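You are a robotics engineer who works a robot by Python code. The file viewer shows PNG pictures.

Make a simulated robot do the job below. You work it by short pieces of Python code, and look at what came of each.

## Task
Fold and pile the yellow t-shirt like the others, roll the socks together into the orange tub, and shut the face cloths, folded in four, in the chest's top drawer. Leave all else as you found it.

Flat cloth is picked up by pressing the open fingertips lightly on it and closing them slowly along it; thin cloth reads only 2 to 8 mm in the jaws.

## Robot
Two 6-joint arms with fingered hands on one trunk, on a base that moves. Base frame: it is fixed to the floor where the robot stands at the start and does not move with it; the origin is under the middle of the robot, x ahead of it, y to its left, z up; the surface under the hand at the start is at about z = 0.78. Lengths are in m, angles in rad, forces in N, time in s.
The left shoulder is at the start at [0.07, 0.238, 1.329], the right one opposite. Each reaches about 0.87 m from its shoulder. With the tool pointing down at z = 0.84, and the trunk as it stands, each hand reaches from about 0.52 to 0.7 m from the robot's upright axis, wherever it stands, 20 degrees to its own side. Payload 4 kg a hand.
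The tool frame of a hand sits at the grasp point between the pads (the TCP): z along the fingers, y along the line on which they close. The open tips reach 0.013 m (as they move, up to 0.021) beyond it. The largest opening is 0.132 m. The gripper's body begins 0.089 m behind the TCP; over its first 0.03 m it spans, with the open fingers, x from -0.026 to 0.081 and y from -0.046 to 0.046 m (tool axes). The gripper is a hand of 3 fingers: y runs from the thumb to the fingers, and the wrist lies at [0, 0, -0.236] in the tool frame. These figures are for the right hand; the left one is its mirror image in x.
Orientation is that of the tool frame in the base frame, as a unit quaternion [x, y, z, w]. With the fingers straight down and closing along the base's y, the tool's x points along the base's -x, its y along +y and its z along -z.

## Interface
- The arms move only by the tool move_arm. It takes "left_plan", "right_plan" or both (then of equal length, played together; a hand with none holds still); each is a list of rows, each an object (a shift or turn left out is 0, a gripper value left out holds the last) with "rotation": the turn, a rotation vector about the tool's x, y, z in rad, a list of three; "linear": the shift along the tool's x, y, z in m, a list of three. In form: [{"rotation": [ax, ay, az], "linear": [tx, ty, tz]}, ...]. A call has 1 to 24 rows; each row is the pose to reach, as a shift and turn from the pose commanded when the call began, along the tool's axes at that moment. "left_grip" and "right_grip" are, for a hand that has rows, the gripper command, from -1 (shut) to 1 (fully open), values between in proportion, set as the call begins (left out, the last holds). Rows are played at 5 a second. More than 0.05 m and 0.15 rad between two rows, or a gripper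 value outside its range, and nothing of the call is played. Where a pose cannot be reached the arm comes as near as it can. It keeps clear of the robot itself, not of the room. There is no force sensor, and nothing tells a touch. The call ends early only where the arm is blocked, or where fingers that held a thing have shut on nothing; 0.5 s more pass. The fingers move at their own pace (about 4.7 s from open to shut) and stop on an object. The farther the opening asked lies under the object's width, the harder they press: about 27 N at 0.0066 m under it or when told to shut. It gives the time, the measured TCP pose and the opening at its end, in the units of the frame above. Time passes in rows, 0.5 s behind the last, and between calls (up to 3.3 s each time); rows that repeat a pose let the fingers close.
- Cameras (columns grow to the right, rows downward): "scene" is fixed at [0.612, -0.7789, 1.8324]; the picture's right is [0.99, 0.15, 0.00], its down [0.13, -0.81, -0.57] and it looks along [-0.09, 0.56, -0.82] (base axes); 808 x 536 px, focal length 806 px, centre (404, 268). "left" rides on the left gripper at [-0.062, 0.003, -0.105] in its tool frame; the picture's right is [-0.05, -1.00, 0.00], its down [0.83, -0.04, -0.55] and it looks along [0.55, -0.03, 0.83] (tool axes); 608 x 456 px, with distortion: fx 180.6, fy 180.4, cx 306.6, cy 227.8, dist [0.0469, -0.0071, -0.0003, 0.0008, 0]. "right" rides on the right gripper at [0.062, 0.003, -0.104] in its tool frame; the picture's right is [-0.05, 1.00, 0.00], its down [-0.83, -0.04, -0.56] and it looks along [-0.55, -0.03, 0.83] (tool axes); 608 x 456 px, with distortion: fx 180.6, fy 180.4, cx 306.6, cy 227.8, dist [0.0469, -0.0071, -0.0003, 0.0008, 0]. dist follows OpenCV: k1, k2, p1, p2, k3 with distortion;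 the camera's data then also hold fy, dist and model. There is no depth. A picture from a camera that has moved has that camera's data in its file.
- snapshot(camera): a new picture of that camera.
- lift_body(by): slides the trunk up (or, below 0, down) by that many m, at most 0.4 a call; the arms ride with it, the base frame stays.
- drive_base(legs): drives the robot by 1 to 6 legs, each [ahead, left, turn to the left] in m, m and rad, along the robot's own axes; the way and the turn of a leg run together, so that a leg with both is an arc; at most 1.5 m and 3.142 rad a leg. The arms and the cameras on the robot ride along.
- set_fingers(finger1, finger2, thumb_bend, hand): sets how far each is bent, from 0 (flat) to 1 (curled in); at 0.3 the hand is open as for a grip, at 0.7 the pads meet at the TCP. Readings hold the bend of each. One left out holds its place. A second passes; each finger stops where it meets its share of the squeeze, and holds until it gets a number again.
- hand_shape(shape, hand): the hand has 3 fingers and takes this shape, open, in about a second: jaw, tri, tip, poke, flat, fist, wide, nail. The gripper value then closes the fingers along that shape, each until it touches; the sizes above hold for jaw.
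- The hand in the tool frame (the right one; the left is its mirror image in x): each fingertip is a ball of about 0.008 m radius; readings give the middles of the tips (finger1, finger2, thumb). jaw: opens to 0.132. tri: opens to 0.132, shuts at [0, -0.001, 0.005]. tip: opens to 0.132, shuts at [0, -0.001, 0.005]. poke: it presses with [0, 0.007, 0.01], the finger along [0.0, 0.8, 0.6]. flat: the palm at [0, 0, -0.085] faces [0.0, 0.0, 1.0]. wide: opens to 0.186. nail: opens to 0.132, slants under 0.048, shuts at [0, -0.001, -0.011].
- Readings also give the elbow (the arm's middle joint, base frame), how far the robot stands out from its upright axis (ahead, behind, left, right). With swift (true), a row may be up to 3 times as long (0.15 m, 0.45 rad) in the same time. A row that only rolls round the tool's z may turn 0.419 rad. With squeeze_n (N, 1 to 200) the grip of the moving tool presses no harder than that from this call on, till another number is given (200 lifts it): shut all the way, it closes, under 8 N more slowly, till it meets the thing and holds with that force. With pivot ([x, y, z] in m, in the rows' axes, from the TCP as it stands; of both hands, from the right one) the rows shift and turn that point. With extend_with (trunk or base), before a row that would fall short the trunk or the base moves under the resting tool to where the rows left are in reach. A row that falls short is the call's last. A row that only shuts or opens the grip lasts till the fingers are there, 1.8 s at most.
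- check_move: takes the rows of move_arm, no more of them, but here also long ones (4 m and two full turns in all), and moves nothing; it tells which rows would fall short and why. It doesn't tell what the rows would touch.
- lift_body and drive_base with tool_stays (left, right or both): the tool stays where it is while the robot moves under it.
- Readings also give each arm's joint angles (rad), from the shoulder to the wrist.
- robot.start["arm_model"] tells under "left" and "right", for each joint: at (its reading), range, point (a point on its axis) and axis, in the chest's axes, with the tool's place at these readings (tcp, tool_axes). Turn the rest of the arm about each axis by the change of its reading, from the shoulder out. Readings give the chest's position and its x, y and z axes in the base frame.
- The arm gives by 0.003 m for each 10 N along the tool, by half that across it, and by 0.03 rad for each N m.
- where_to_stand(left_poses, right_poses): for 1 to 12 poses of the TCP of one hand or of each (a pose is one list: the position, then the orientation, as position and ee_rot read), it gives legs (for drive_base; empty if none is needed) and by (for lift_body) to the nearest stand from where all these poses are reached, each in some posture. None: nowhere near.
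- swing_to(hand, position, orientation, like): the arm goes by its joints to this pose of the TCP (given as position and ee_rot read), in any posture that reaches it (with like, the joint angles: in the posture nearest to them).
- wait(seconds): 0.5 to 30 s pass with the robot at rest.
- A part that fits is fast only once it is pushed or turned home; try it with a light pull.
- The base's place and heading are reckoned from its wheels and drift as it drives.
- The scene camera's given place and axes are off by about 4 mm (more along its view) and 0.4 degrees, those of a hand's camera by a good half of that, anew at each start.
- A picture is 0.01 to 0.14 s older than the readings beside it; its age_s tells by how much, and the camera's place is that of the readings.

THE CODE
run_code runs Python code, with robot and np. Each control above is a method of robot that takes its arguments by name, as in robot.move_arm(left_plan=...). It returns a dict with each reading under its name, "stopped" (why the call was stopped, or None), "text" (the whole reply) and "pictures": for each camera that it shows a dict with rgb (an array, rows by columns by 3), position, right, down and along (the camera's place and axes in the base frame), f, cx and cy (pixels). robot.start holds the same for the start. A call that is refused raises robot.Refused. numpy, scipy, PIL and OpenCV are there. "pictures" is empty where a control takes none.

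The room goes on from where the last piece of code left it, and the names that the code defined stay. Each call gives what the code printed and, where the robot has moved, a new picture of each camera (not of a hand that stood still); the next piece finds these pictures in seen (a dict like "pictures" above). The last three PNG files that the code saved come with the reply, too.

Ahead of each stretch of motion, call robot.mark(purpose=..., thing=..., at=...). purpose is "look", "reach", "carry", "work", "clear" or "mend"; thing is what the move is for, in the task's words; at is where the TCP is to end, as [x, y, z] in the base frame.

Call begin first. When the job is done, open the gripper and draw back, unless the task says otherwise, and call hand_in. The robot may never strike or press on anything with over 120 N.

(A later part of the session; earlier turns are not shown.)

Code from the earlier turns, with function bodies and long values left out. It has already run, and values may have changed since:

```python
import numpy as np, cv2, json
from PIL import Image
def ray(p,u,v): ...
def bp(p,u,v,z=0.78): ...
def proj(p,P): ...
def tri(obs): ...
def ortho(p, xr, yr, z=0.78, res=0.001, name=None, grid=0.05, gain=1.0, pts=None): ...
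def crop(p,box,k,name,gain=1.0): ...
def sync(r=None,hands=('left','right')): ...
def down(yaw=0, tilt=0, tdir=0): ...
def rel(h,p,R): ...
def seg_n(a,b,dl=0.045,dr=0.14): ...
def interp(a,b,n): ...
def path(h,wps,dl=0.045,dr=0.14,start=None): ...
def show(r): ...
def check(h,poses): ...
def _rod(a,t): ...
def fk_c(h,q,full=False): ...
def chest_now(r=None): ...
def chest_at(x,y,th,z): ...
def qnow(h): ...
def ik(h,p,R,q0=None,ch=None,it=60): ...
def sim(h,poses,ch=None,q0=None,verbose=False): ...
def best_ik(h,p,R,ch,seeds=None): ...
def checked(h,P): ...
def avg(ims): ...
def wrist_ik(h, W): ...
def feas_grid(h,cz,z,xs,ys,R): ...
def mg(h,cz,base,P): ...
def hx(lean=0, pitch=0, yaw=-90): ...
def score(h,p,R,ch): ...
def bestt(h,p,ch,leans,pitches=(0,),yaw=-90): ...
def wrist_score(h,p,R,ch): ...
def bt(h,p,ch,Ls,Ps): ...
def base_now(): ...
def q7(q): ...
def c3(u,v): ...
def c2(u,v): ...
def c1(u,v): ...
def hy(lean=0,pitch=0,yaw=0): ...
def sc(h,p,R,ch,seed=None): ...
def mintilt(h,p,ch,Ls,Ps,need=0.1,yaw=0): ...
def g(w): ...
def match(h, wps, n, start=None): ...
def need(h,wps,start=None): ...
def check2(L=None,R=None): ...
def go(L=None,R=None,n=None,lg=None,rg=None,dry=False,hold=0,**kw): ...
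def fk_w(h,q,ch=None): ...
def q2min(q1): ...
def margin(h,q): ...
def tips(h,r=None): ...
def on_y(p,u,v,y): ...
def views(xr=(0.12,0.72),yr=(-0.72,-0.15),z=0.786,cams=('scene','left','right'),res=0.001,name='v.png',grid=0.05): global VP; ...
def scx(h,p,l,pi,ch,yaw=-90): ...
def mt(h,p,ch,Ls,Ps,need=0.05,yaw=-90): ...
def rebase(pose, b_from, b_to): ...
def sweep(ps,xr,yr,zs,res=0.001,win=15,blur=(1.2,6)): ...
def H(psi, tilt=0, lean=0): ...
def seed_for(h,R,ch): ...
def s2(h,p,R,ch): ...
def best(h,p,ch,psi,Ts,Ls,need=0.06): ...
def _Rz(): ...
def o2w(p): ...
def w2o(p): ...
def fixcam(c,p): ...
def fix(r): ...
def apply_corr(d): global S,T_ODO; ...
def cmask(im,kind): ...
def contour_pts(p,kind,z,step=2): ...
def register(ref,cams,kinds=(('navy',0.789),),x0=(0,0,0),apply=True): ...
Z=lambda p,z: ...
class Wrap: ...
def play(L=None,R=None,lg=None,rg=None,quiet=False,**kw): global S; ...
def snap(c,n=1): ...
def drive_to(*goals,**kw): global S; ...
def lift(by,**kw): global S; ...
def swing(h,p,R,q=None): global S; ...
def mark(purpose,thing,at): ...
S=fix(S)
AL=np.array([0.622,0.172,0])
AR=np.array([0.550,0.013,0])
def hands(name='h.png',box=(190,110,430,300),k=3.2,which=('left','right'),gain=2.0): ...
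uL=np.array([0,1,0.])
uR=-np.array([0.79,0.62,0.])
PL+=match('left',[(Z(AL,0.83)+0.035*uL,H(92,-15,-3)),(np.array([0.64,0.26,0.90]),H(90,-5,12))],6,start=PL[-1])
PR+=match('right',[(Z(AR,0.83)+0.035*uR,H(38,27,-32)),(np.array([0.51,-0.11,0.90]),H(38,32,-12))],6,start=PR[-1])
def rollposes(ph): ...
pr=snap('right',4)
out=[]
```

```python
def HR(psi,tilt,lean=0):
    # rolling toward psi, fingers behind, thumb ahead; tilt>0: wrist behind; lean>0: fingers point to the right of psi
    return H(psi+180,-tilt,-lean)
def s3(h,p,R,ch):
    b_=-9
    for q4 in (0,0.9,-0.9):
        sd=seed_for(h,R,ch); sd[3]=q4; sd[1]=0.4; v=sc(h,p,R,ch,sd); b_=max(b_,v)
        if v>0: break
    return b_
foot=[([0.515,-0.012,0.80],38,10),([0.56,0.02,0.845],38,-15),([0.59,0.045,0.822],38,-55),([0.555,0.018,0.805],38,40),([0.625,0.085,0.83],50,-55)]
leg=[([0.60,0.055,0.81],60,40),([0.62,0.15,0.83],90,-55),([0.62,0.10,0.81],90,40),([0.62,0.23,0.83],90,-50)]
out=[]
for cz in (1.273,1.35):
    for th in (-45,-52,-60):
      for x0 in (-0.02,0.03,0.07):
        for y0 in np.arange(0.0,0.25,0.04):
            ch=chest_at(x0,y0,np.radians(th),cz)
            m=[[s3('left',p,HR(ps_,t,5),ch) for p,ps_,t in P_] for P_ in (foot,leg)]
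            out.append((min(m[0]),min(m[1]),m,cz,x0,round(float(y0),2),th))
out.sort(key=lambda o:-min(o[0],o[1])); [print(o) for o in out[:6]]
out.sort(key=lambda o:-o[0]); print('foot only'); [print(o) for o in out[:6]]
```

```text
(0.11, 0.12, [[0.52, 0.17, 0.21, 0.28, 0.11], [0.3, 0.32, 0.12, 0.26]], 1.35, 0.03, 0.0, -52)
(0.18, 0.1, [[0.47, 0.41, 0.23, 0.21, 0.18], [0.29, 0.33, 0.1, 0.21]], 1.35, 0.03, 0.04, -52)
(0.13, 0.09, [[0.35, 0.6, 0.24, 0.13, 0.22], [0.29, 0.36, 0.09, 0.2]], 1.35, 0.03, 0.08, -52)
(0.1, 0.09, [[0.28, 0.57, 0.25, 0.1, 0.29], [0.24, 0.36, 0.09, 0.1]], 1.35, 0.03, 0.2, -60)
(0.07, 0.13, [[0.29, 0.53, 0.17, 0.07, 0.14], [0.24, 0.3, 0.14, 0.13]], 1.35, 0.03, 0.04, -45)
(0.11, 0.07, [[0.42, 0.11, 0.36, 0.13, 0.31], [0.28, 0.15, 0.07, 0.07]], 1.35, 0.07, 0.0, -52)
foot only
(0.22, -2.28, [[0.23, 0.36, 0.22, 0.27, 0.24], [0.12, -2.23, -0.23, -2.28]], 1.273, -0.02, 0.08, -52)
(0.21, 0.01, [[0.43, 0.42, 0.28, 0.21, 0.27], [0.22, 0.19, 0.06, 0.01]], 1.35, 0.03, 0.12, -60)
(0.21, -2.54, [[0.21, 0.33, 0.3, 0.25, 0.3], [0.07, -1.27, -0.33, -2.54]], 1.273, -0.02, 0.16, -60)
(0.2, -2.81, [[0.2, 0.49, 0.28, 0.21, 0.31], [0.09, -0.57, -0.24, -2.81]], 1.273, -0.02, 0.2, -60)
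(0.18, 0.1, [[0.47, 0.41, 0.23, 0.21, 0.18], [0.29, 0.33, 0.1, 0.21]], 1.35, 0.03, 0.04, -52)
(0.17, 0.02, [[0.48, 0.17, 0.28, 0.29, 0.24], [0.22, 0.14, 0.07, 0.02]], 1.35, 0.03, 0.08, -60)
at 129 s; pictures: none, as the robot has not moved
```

```python
mark('reach','the socks (toe end)',[0.52,-0.008,0.80])
lift(0.077)
drive_to((0.03,0.04,-52))
ps=snap('scene',3); PS4=ps; pl=snap('left',2)
register(ps,[pl],kinds=(('navy',0.792),('teal',0.80)),apply=False)
views(xr=(0.15,0.8),yr=(-0.15,0.45),cams=('scene','left'),z=0.786,res=0.0008)
```

```text
t 130.4 stopped None base [ 0.1072  0.2041 -0.3096] chest z 1.3496
  left [0.64   0.2609 0.9766] err [0. 0. 0.] ang 0.000 w 0.047 q [0.208, -0.07, 0.0, 2.005, -0.054, -1.988, 1.852]
  right [ 0.5106 -0.1089  0.9771] err [0. 0. 0.] ang 0.000 w 0.0466 q [0.169, 0.264, 0.0, 1.906, 0.86, -1.784, -0.616]
legs [[ 0.031 -0.181 -0.598]]
t 132.9 stopped None base [ 0.0316  0.0414 -0.8866] chest z 1.3496
  left [ 0.5105 -0.2021  0.9771] err [0. 0. 0.] ang 0.000 w 0.047 q [0.208, -0.072, 0.0, 2.007, -0.058, -1.988, 1.852]
  right [ 0.1999 -0.4415  0.9775] err [0. 0. 0.] ang 0.000 w 0.0466 q [0.169, 0.265, 0.0, 1.908, 0.862, -1.784, -0.614]
shift at [0.606 0.088] [-0.0014 -0.0021] turn -2.79 deg median 0.0017 n 309
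at 133 s; pictures: scene, right, left, v.png
```

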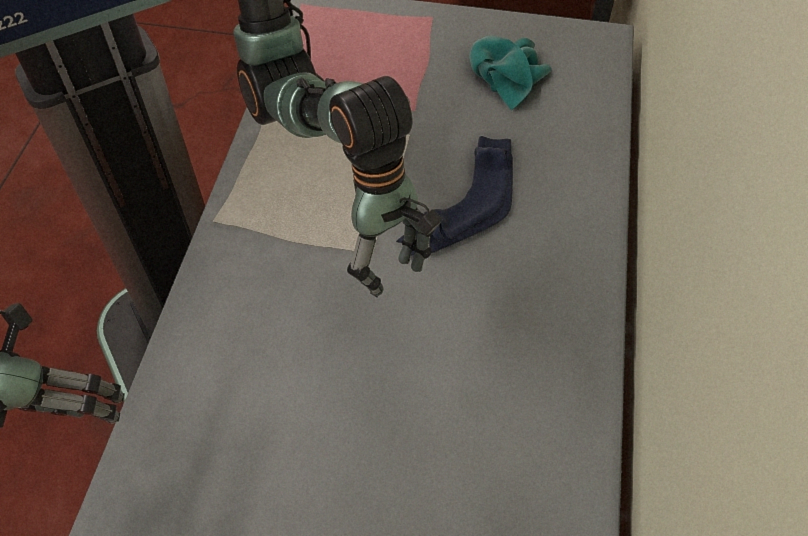

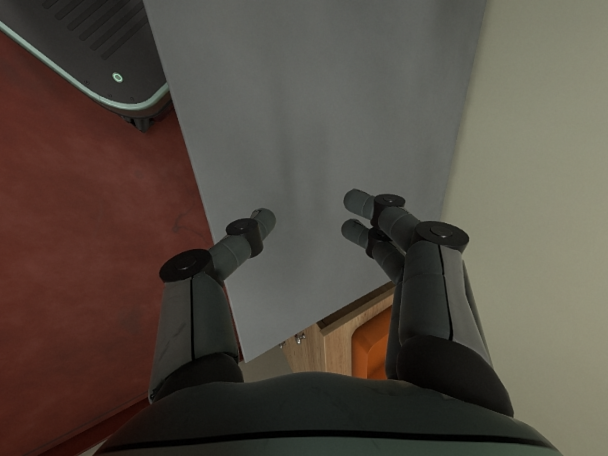

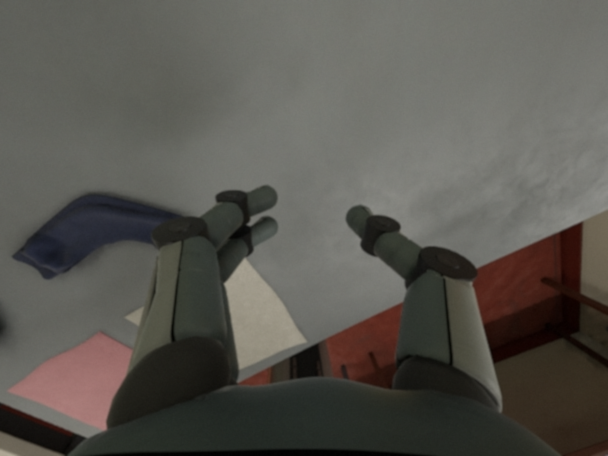

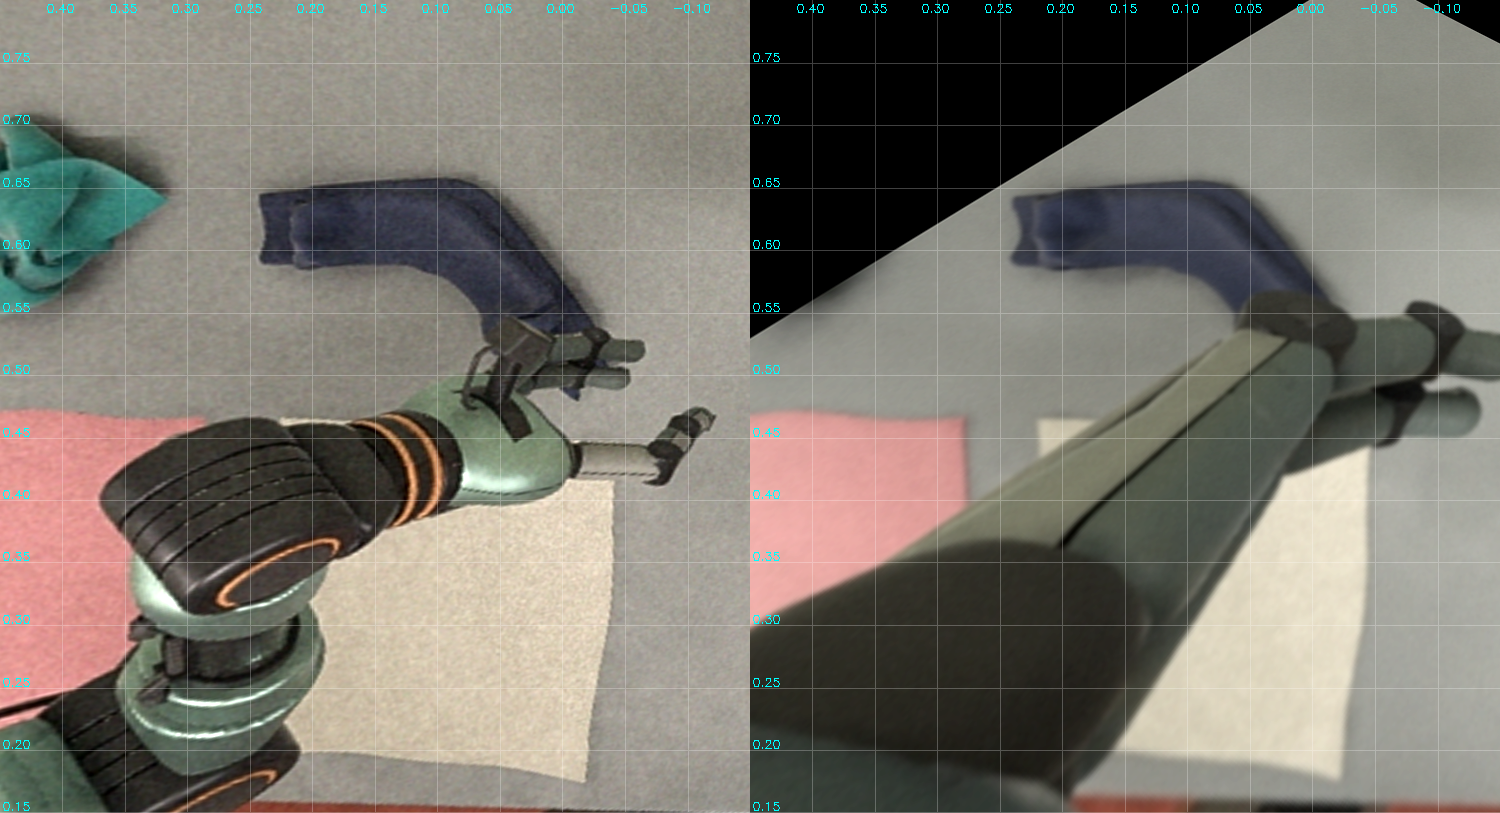

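```python
O=np.array([0.500,-0.0225,0]); e1=np.array([np.cos(np.radians(38)),np.sin(np.radians(38)),0]); n1=np.array([-e1[1],e1[0],0])
F=lambda s_,z,l=0: O+e1*s_+n1*l+[0,0,z]
L=[([0.52,-0.14,0.95],H(-10,8,5)),([0.52,-0.06,0.90],H(-80,0,0)),(F(0.023,0.838,0.002),HR(38,3,0))]
go(L=L,lg=g(0.082))
pl=snap('left',2); ps=snap('scene',2)
Image.fromarray(np.hstack([ortho(p,(0.42,0.68),(-0.10,0.16),z=0.792,res=0.0004,gain=2.0,grid=0.02,pts=tips('left')) for p in (ps,pl)])).save('v.png')
print(tips('left'))
```

```text
left hand would fall short: row 22, 23, 24 (row 22: joint 6 at its end (1 is at the shoulder); short by 0.004 m and 2.182 rad; another posture of the arm reaches the last pose; with extend_with the robot looks for a place from which the rows are in reach)
left fingertips at the last pose, as now bent (base frame): [[0.452, 0.017, 0.831], [0.468, -0.001, 0.831], [0.507, 0.05, 0.836]]
rows 25 ok False {'err': 0.0, 'margin': 0.01, 'jump': np.float64(0.14), 'q': array([-0.24,  0.44,  1.98,  0.38, -1.7 , -1.43])} 
Traceback (most recent call last):
  File "code79", line 5, in <module>
    go(L=L,lg=g(0.082))
    ~~^^^^^^^^^^^^^^^^^
  File "code20", line 36, in go
    if not ok and not dry: raise RuntimeError('not reachable; nothing moved')
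                           ^^^^^^^^^^^^^^^^^^^^^^^^^^^^^^^^^^^^^^^^^^^^^^^^^^
RuntimeError: not reachable; nothing moved
at 133 s; pictures: scene
```

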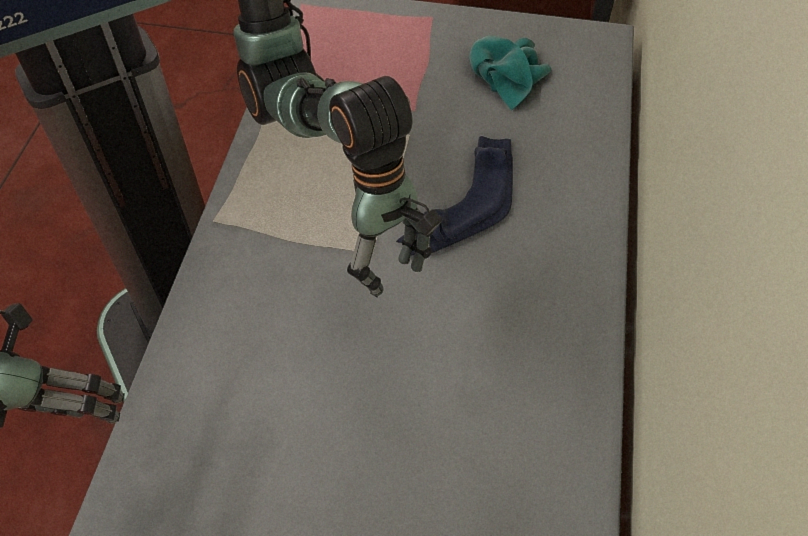

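```python
def rows(h,P):
    out=[];prev=np.zeros(3)
    for q in P:
        r=rel(h,*q); v=np.array(r['rotation']); n=np.linalg.norm(v)
        if n>1e-6:
            w=v*(1-2*np.pi/n)
            if np.linalg.norm(w-prev)<np.linalg.norm(v-prev): v=w
        r['rotation']=[float(x) for x in v]; prev=v; out.append(r)
    return out
def check2(L=None,R=None):
    a={}
    n=max(len(L or []),len(R or [])); idx=np.unique(np.round(np.linspace(0,n-1,min(n,24))).astype(int))
    if L: a['left_plan']=rows('left',[L[min(i,len(L)-1)] for i in idx])
    if R: a['right_plan']=rows('right',[R[min(i,len(R)-1)] for i in idx])
    t=robot.check_move(**a)['text']; ok='fall short' not in t
    if not ok: print(t)
    return ok
L=[([0.53,-0.14,0.94],H(-10,10,7)),([0.525,-0.06,0.89],H(-80,3,-3)),(F(0.023,0.838,0.002),HR(38,3,0))]
go(L=L,lg=g(0.082))
pl=snap('left',2); ps=snap('scene',2)
Image.fromarray(np.hstack([ortho(p,(0.42,0.68),(-0.10,0.16),z=0.792,res=0.0004,gain=2.0,grid=0.02,pts=tips('left')) for p in (ps,pl)])).save('v.png')
print(tips('left'))
```

```text
t 138.8 stopped None base [ 0.0316  0.0414 -0.8866] chest z 1.3496
  left [ 0.5176 -0.0061  0.8376] err [ 0.0007  0.0007 -0.0004] ang 0.005 w 0.0792 q [-0.251, 0.45, 0.0, 1.983, 0.389, -1.698, -1.422]
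  right [ 0.2009 -0.4405  0.9779] err [0.001  0.001  0.0004] ang 0.003 w 0.0466 q [0.171, 0.265, 0.0, 1.906, 0.862, -1.785, -0.616]
  wall 4.9
[[ 0.4727 -0.0265  0.8309]
 [ 0.486  -0.0454  0.8306]
 [ 0.5576  0.0249  0.8352]]
at 139 s; pictures: scene, left, v.png
```

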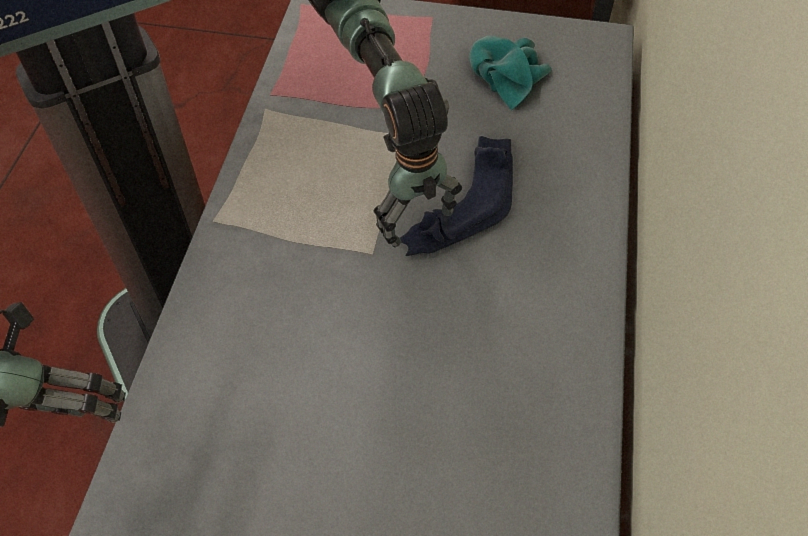

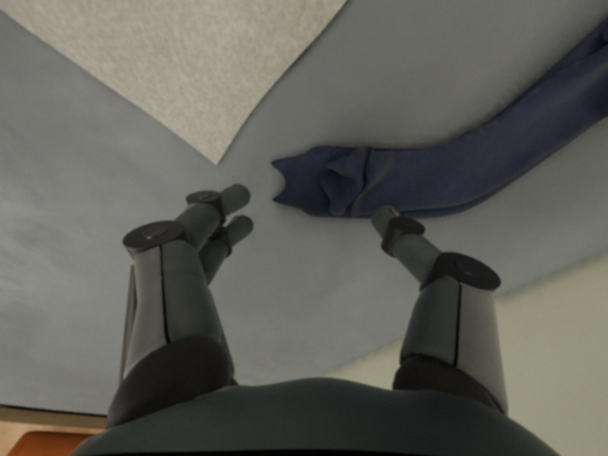

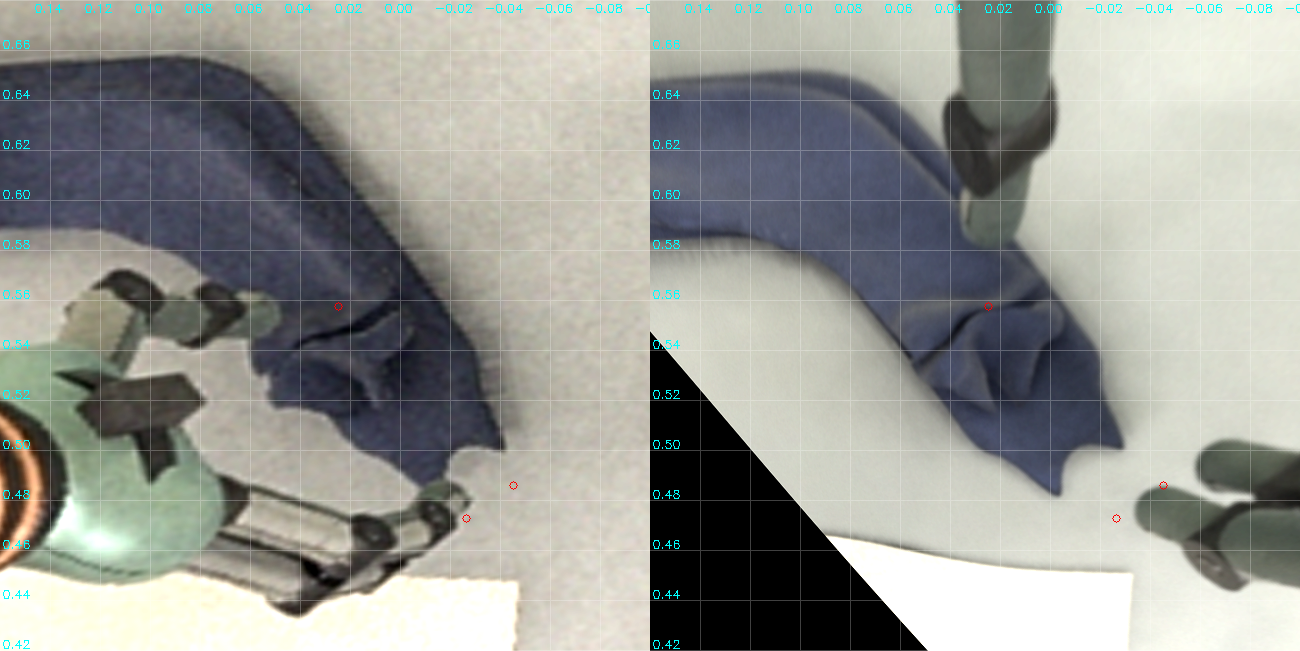

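```python
apply_corr([0,-0.006,0])
go(L=[(F(0.031,0.7965,0.002),HR(38,1.5,0))],n=4)
print(tips('left'))
mark('work','the socks (roll them up)',F(0.09,0.816))
PL=match('left',[(F(0.064,0.7965,0.002),HR(38,2,0))],13)
if check2(PL): play(PL+PL[-1:],lg=-1,squeeze_n=12)
print(S['left_fingertips'])
def lookL(box=(170,90,450,290),k=4.5,gain=2.2,name='h.png',sbox=(380,120,560,280)):
    global pl,ps
    pl=snap('left',3); ps=snap('scene',3)
    f=lambda a,g_:(255*np.clip(a.astype(float)*g_/255,0,1)**0.8).astype(np.uint8)
    a=cv2.resize(f(pl['rgb'][box[1]:box[3],box[0]:box[2]],gain),None,fx=k*0.75,fy=k*0.75,interpolation=cv2.INTER_CUBIC)
    b=f(ps['rgb'][sbox[1]:sbox[3],sbox[0]:sbox[2]],gain); kk=a.shape[0]/b.shape[0]; b=cv2.resize(b,(int(b.shape[1]*kk),a.shape[0]),interpolation=cv2.INTER_CUBIC)
    Image.fromarray(np.hstack([a,b])).save(name)
lookL()
```

```text
t 140.1 stopped None base [ 0.0316  0.0354 -0.8866] chest z 1.3496
  left [ 0.5241 -0.0013  0.796 ] err [ 0.0009  0.0005 -0.0005] ang 0.003 w 0.0792 q [-0.267, 0.449, 0.0, 1.854, 0.405, -1.564, -1.47]
  right [ 0.2011 -0.4466  0.9779] err [0.0012 0.0009 0.0004] ang 0.003 w 0.0466 q [0.171, 0.265, 0.0, 1.906, 0.862, -1.785, -0.616]
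  wall 4.4
[[ 0.4791 -0.0219  0.7904]
 [ 0.4925 -0.0407  0.79  ]
 [ 0.564   0.0297  0.7925]]
t 143.4 stopped None base [ 0.0316  0.0354 -0.8866] chest z 1.3496
  left [0.5501 0.0192 0.7977] err [0.0009 0.0007 0.0012] ang 0.006 w 0.0 q [-0.276, 0.559, 0.0, 1.82, 0.497, -1.506, -1.459]
  right [ 0.2007 -0.4465  0.978 ] err [0.0008 0.001  0.0005] ang 0.003 w 0.0466 q [0.171, 0.265, 0.0, 1.906, 0.862, -1.785, -0.616]
  wall 36.6
[[-0.0116, 0.0095, 0.0068], [0.0119, 0.0084, 0.0059], [0.0, -0.012, 0.005]]
at 144 s; pictures: scene, left, h.png
```

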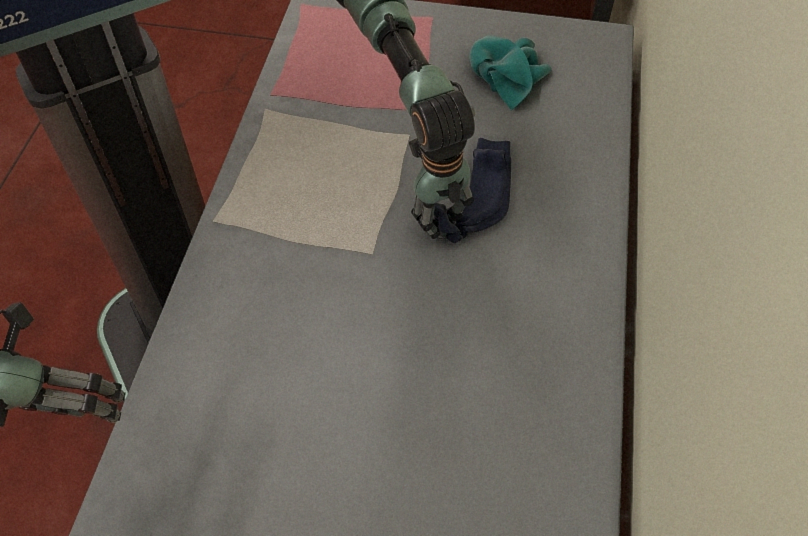

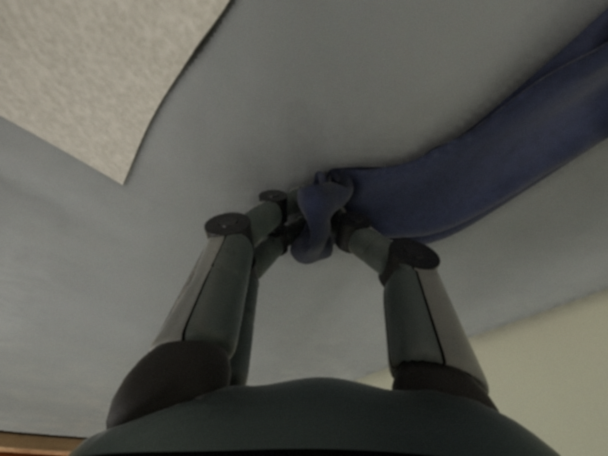

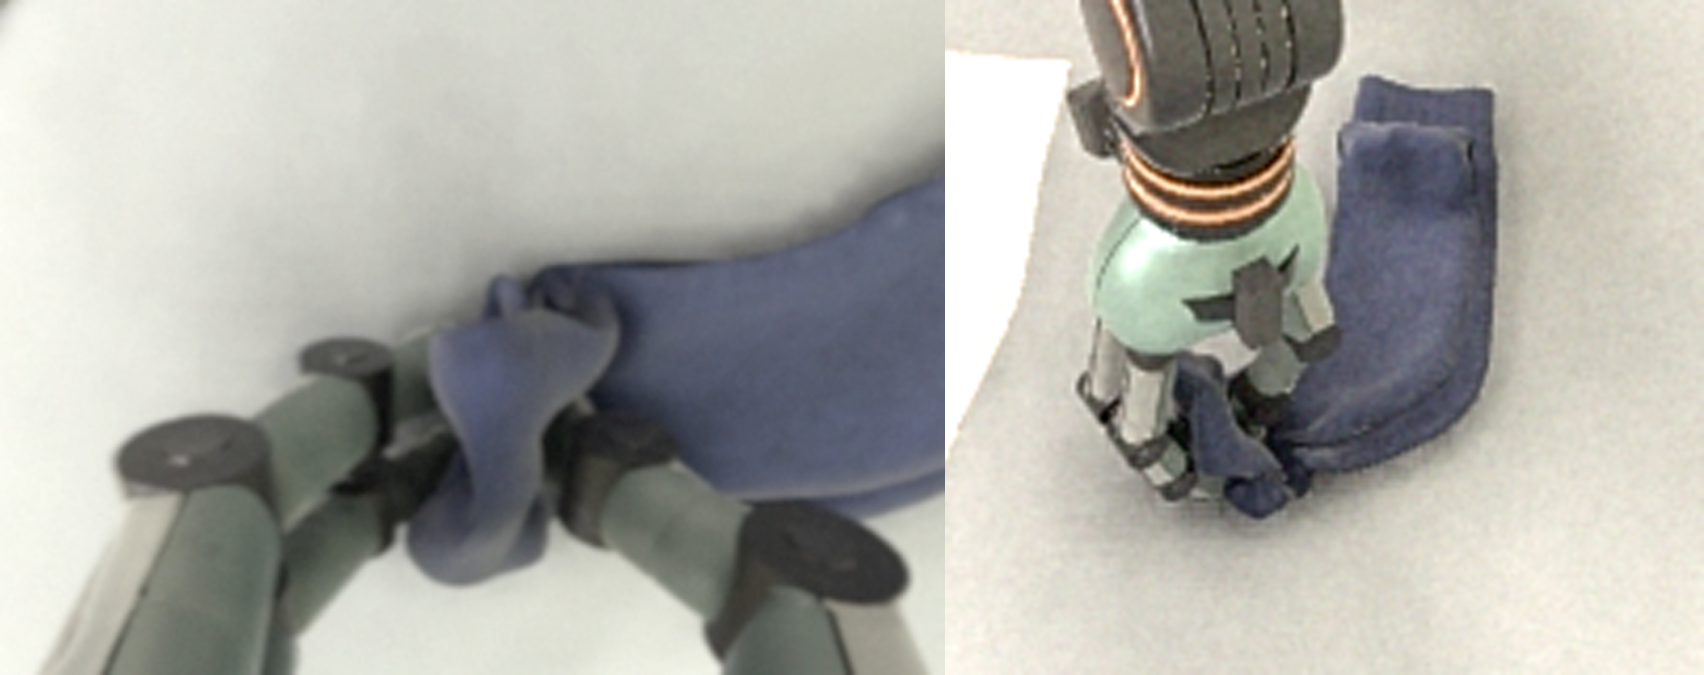

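```python
go(L=[(F(0.068,0.812,0.002),HR(39,-20,0)),(F(0.088,0.820,0.003),HR(41,-56,2))],n=8)
lookL()
```

```text
t 145.8 stopped None base [ 0.0316  0.0354 -0.8866] chest z 1.3496
  left [0.5689 0.0347 0.82  ] err [0.0014 0.0007 0.    ] ang 0.003 w 0.0 q [0.01, 0.75, 0.0, 0.874, 1.717, -1.641, -2.265]
  right [ 0.2015 -0.4462  0.978 ] err [0.0016 0.0013 0.0005] ang 0.003 w 0.0466 q [0.171, 0.265, 0.0, 1.908, 0.862, -1.785, -0.614]
  wall 35.5
at 146 s; pictures: scene, left, h.png
```

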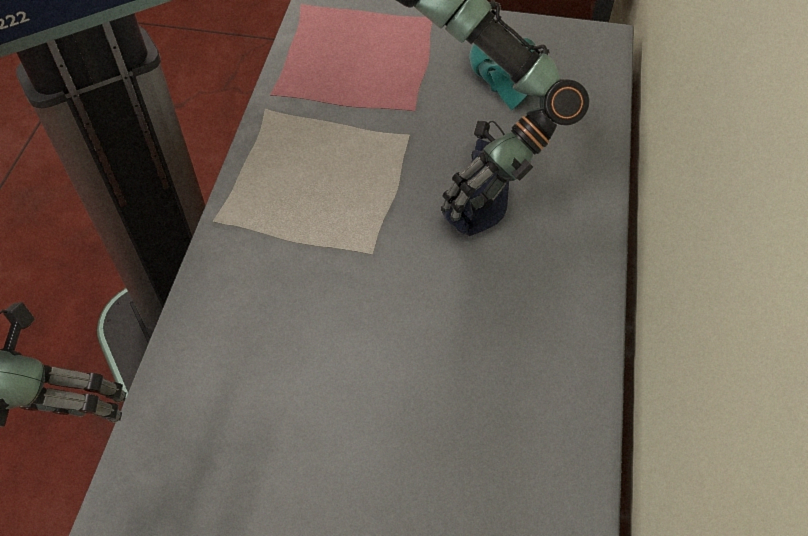

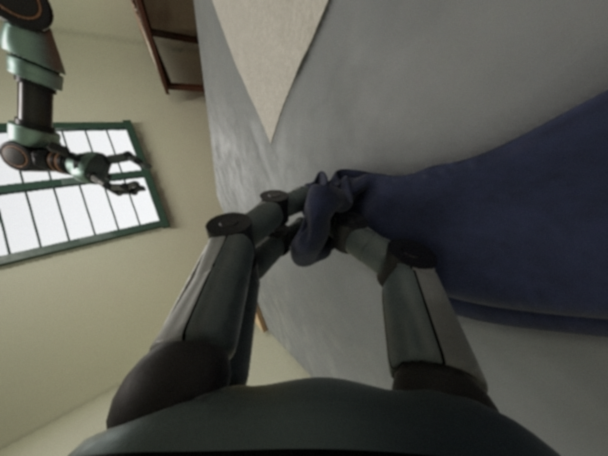

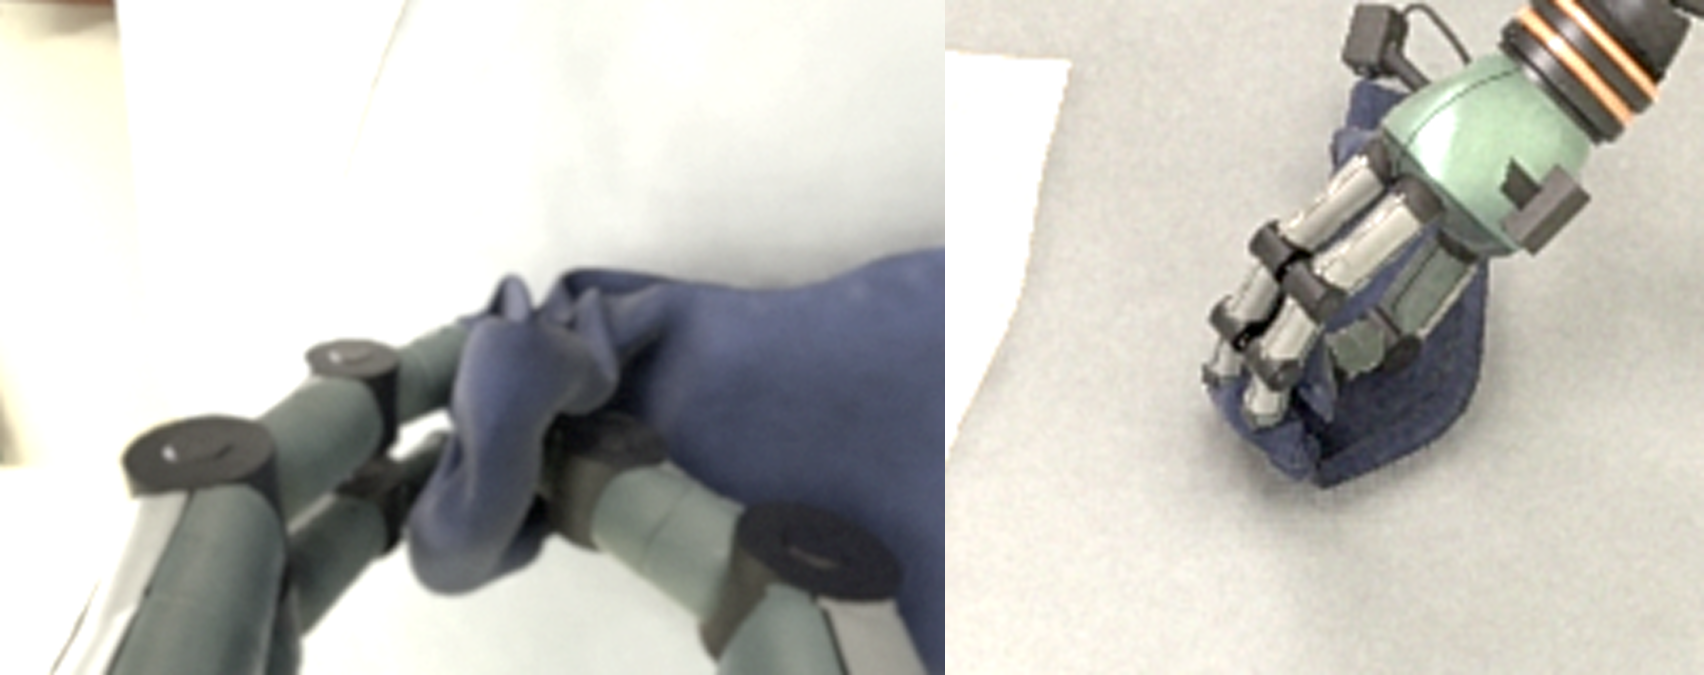

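```python
def toolmove(pose,d): return (pose[0]+pose[1].apply(d),pose[1])
A0=(F(0.103,0.819,0.004),HR(42,-58,2))
go(L=[A0],n=2)
A1=toolmove(A0,[0,0.009,-0.004]); A2=toolmove(A0,[0,0.013,-0.055])
PL=match('left',[A1],3); PL+=match('left',[A2],4,start=A1); PL+=match('left',[(F(0.135,0.88,0.004),HR(44,-30,2))],4,start=A2)
if check2(PL): play(PL,lg=g(0.035))
lookL()
```

```text
t 146.8 stopped None base [ 0.0316  0.0354 -0.8866] chest z 1.3496
  left [0.5805 0.045  0.8185] err [ 0.0018  0.0009 -0.0005] ang 0.006 w 0.0 q [0.098, 0.742, 0.0, 0.71, 1.691, -1.698, -2.347]
  right [ 0.2012 -0.446   0.9782] err [0.0013 0.0015 0.0007] ang 0.003 w 0.0466 q [0.171, 0.265, 0.0, 1.908, 0.862, -1.785, -0.614]
  wall 14.7
t 149.5 stopped None base [ 0.0316  0.0354 -0.8866] chest z 1.3496
  left [0.6048 0.0642 0.8791] err [ 0.0009  0.0004 -0.0009] ang 0.004 w 0.0366 q [-0.482, 1.236, 0.0, 1.541, 1.84, -1.091, -1.812]
  right [ 0.2012 -0.4463  0.978 ] err [0.0013 0.0012 0.0005] ang 0.003 w 0.0466 q [0.171, 0.265, 0.0, 1.906, 0.862, -1.785, -0.616]
  wall 26.5
at 150 s; pictures: scene, left, h.png
```

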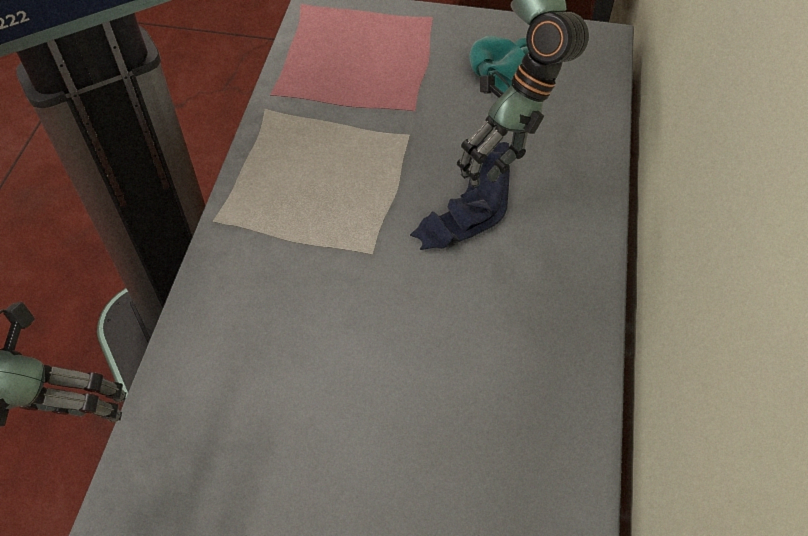

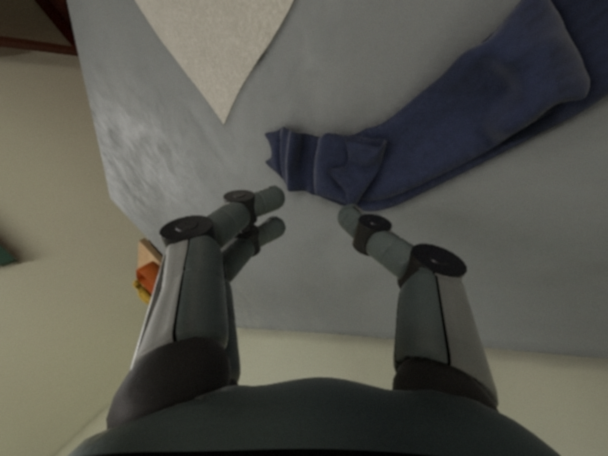

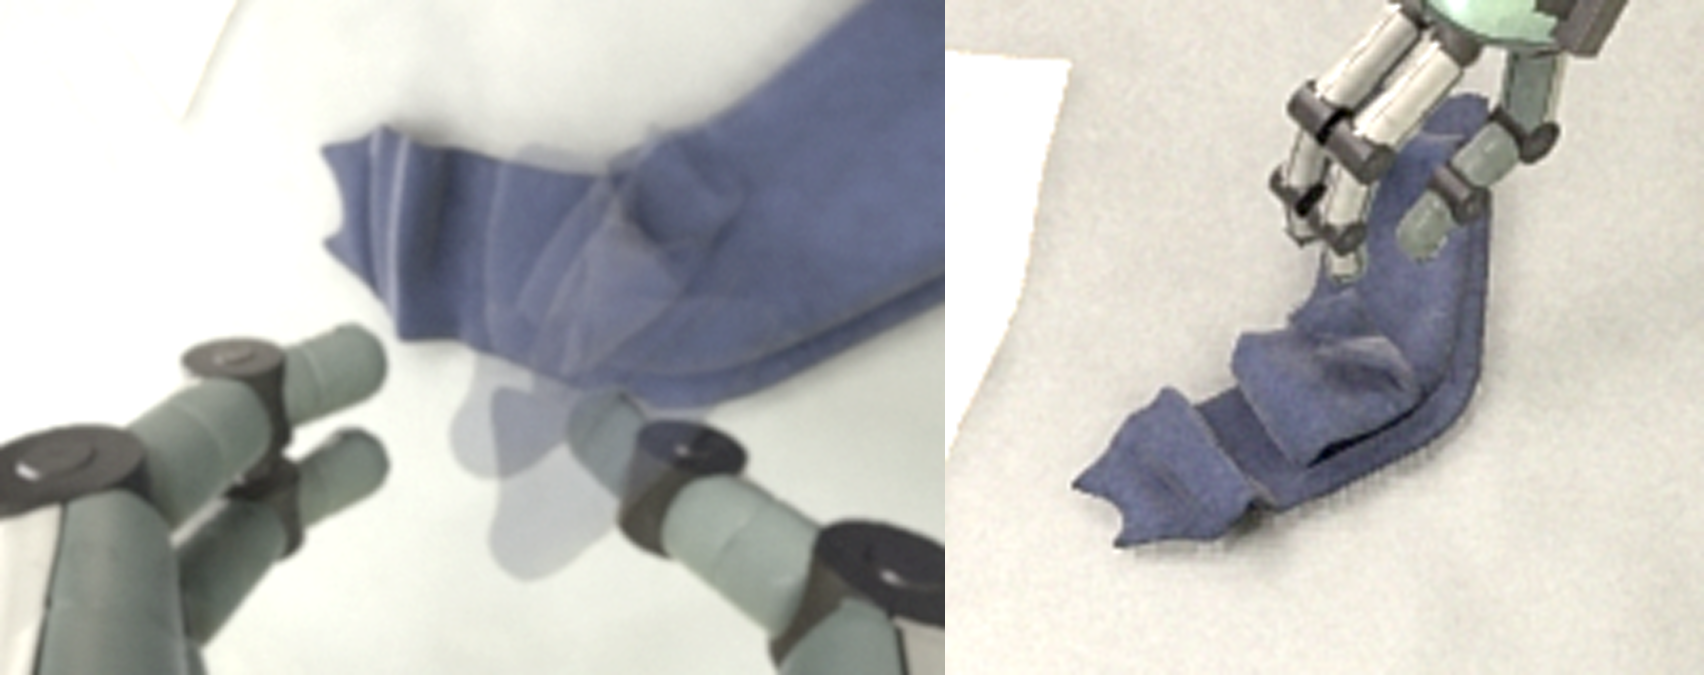

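```python
lookL(box=(230,90,450,230),k=6,gain=2.3)
Image.fromarray(np.hstack([ortho(p,(0.44,0.70),(-0.06,0.26),z=z_,res=0.0005,gain=2.2,grid=0.02,pts=[F(s_,0) for s_ in (0,0.05,0.1,0.15)]) for p,z_ in ((ps,0.795),(pl,0.795))])).save('v.png')
```

```text
at 150 s; pictures: h.png, v.png
```

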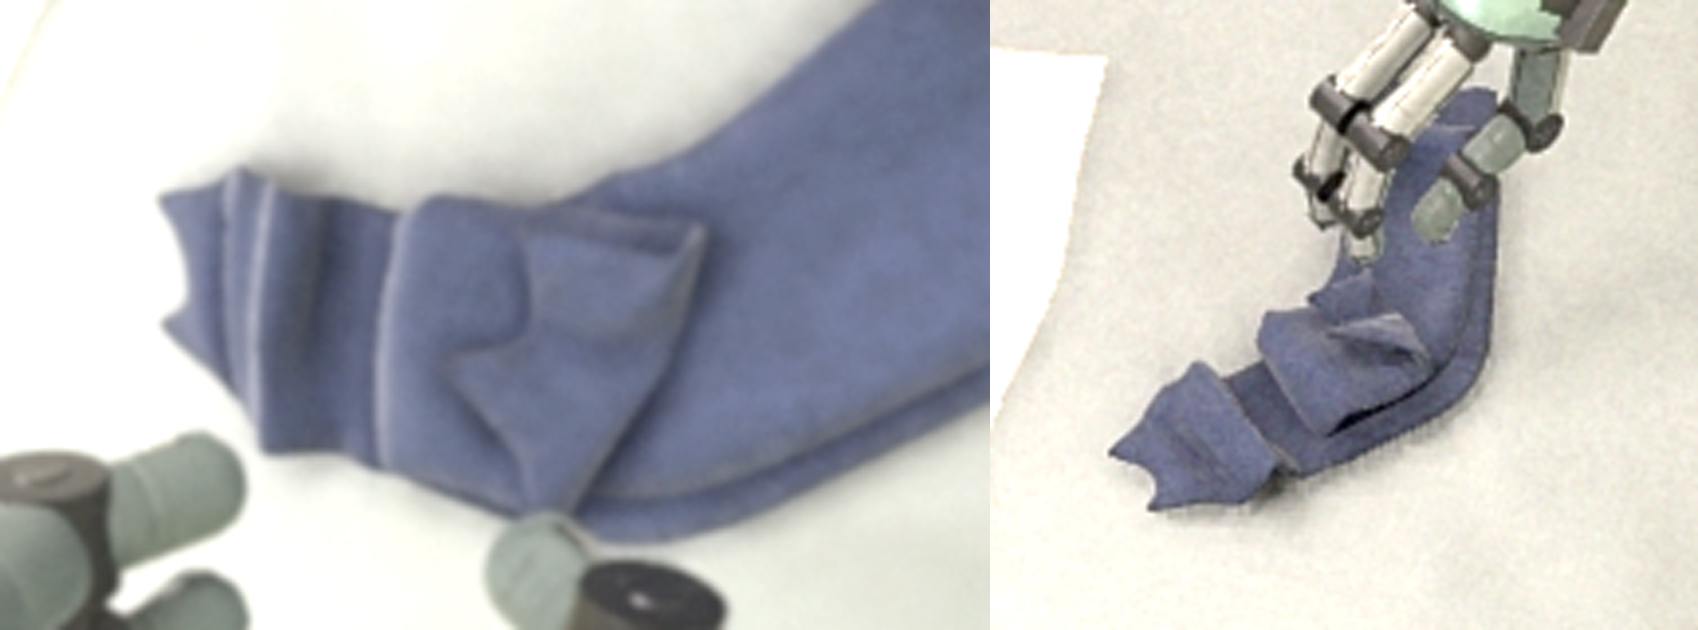

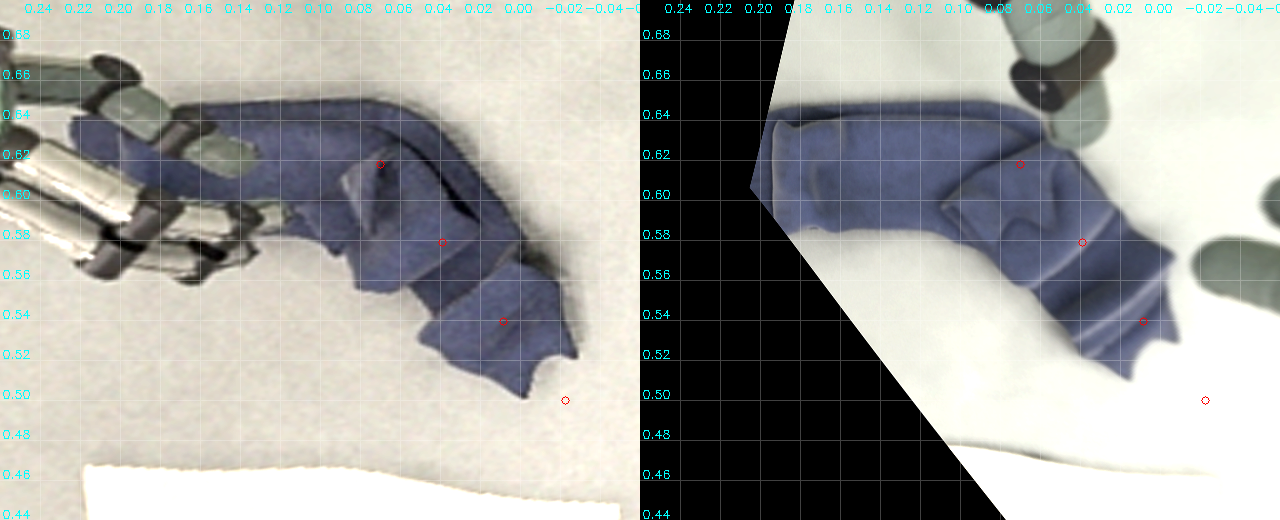

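```python
mark('work','the socks (roll them up)',F(0.155,0.83))
go(L=[(F(0.07,0.865,0.002),HR(40,-8,0)),(F(0.031,0.83,0.001),HR(39,3,0)),(F(0.031,0.7955,0.001),HR(39,3,0))],n=10,lg=g(0.036))
print(tips('left'))
PL=match('left',[(F(0.046,0.7955,0.001),HR(39,3,0))],6)
if check2(PL): play(PL+PL[-1:],lg=-1,squeeze_n=12)
print(S['left_fingertips'])
lookL()
```

```text
t 152.9 stopped None base [ 0.0316  0.0354 -0.8866] chest z 1.3497
  left [ 0.5247 -0.0021  0.7958] err [0.0009 0.0005 0.0003] ang 0.002 w 0.0363 q [-0.262, 0.424, 0.0, 1.855, 0.358, -1.574, -1.459]
  right [ 0.2008 -0.4465  0.9781] err [0.0009 0.001  0.0006] ang 0.000 w 0.0466 q [0.171, 0.265, 0.0, 1.906, 0.862, -1.784, -0.616]
  wall 9.4
[[ 0.4976 -0.0088  0.7898]
 [ 0.512  -0.0279  0.7899]
 [ 0.5458  0.0151  0.7928]]
t 154.7 stopped None base [ 0.0316  0.0354 -0.8866] chest z 1.3497
  left [0.5367 0.0071 0.7965] err [0.0011 0.0005 0.001 ] ang 0.003 w 0.0 q [-0.264, 0.478, 0.0, 1.84, 0.405, -1.552, -1.452]
  right [ 0.2005 -0.4465  0.978 ] err [0.0006 0.001  0.0005] ang 0.003 w 0.0466 q [0.171, 0.265, 0.0, 1.906, 0.862, -1.785, -0.616]
  wall 14.5
[[-0.0118, 0.0081, 0.007], [0.0117, 0.0089, 0.0061], [-0.0002, -0.0068, 0.0052]]
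at 155 s; pictures: scene, left, h.png
```

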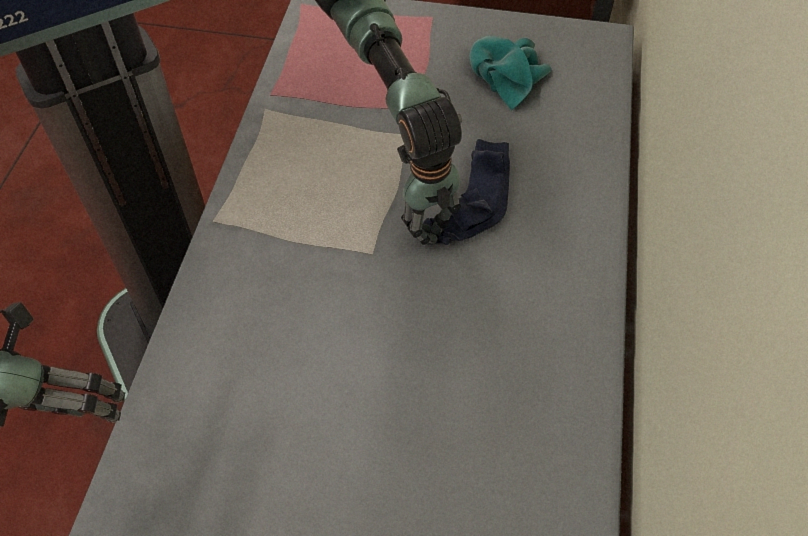

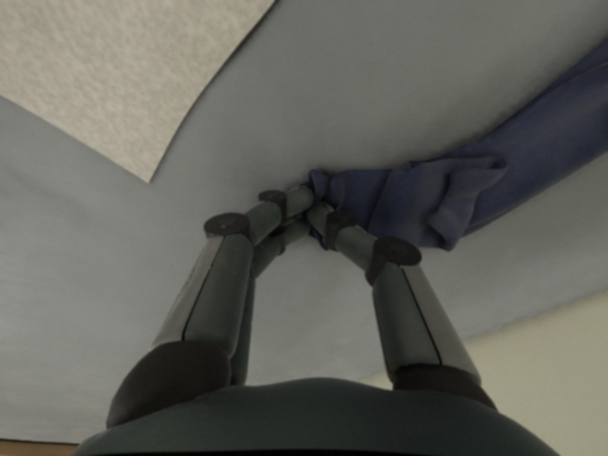

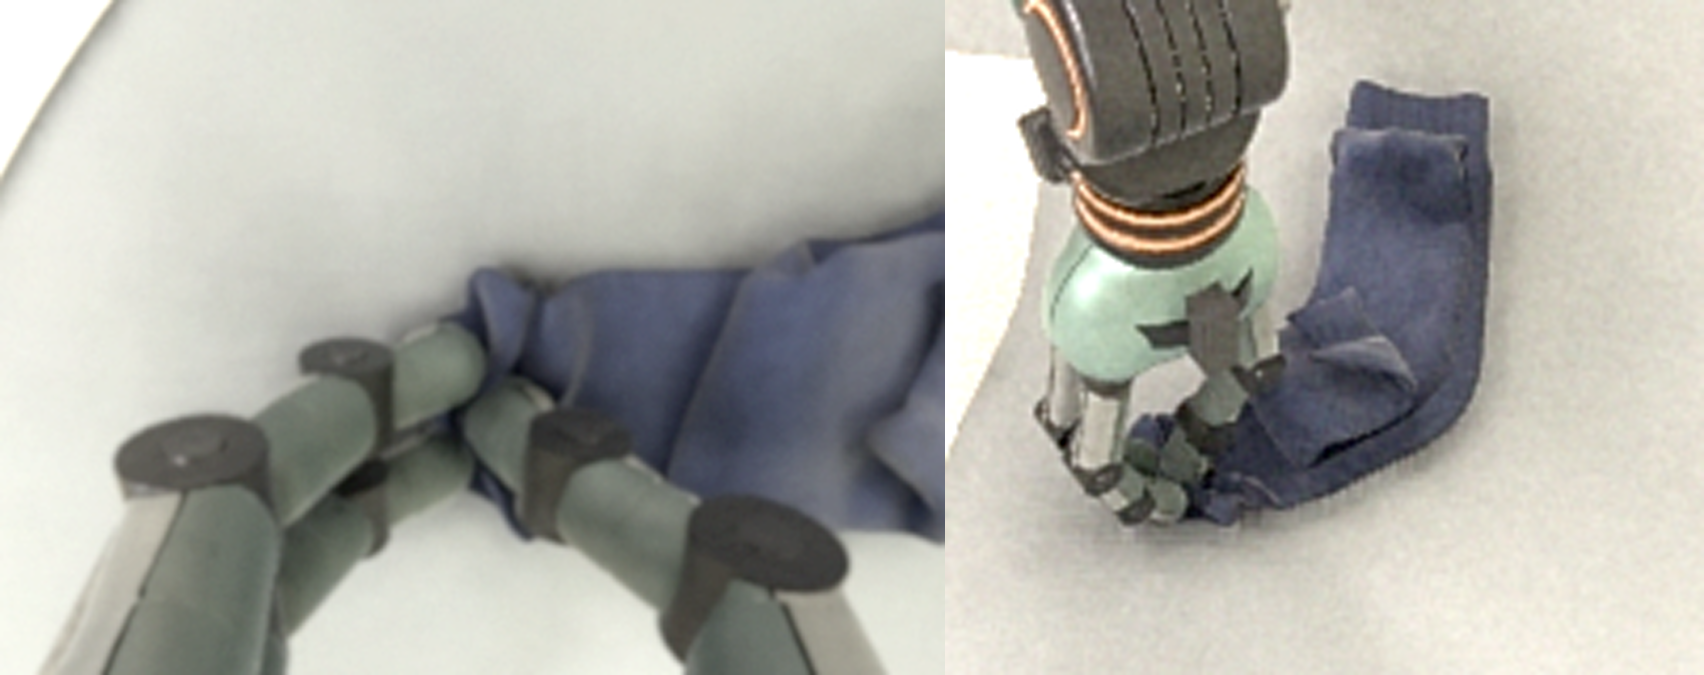

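```python
go(L=[(F(0.058,0.825,0.001),HR(39,-3,0)),(F(0.085,0.847,0.002),HR(40,-14,0)),(F(0.12,0.848,0.004),HR(41,-26,0)),(F(0.15,0.833,0.006),HR(42,-35,0))],n=9)
lookL()
```

```text
t 157.6 stopped None base [ 0.0316  0.0354 -0.8866] chest z 1.3496
  left [0.6159 0.0749 0.8327] err [ 0.0014  0.0003 -0.0003] ang 0.004 w 0.0 q [-0.19, 0.949, 0.0, 1.215, 1.634, -1.395, -2.002]
  right [ 0.2016 -0.4461  0.978 ] err [0.0017 0.0014 0.0005] ang 0.003 w 0.0466 q [0.171, 0.265, 0.0, 1.906, 0.862, -1.785, -0.614]
  wall 58.6
at 159 s; pictures: scene, left, h.png
```

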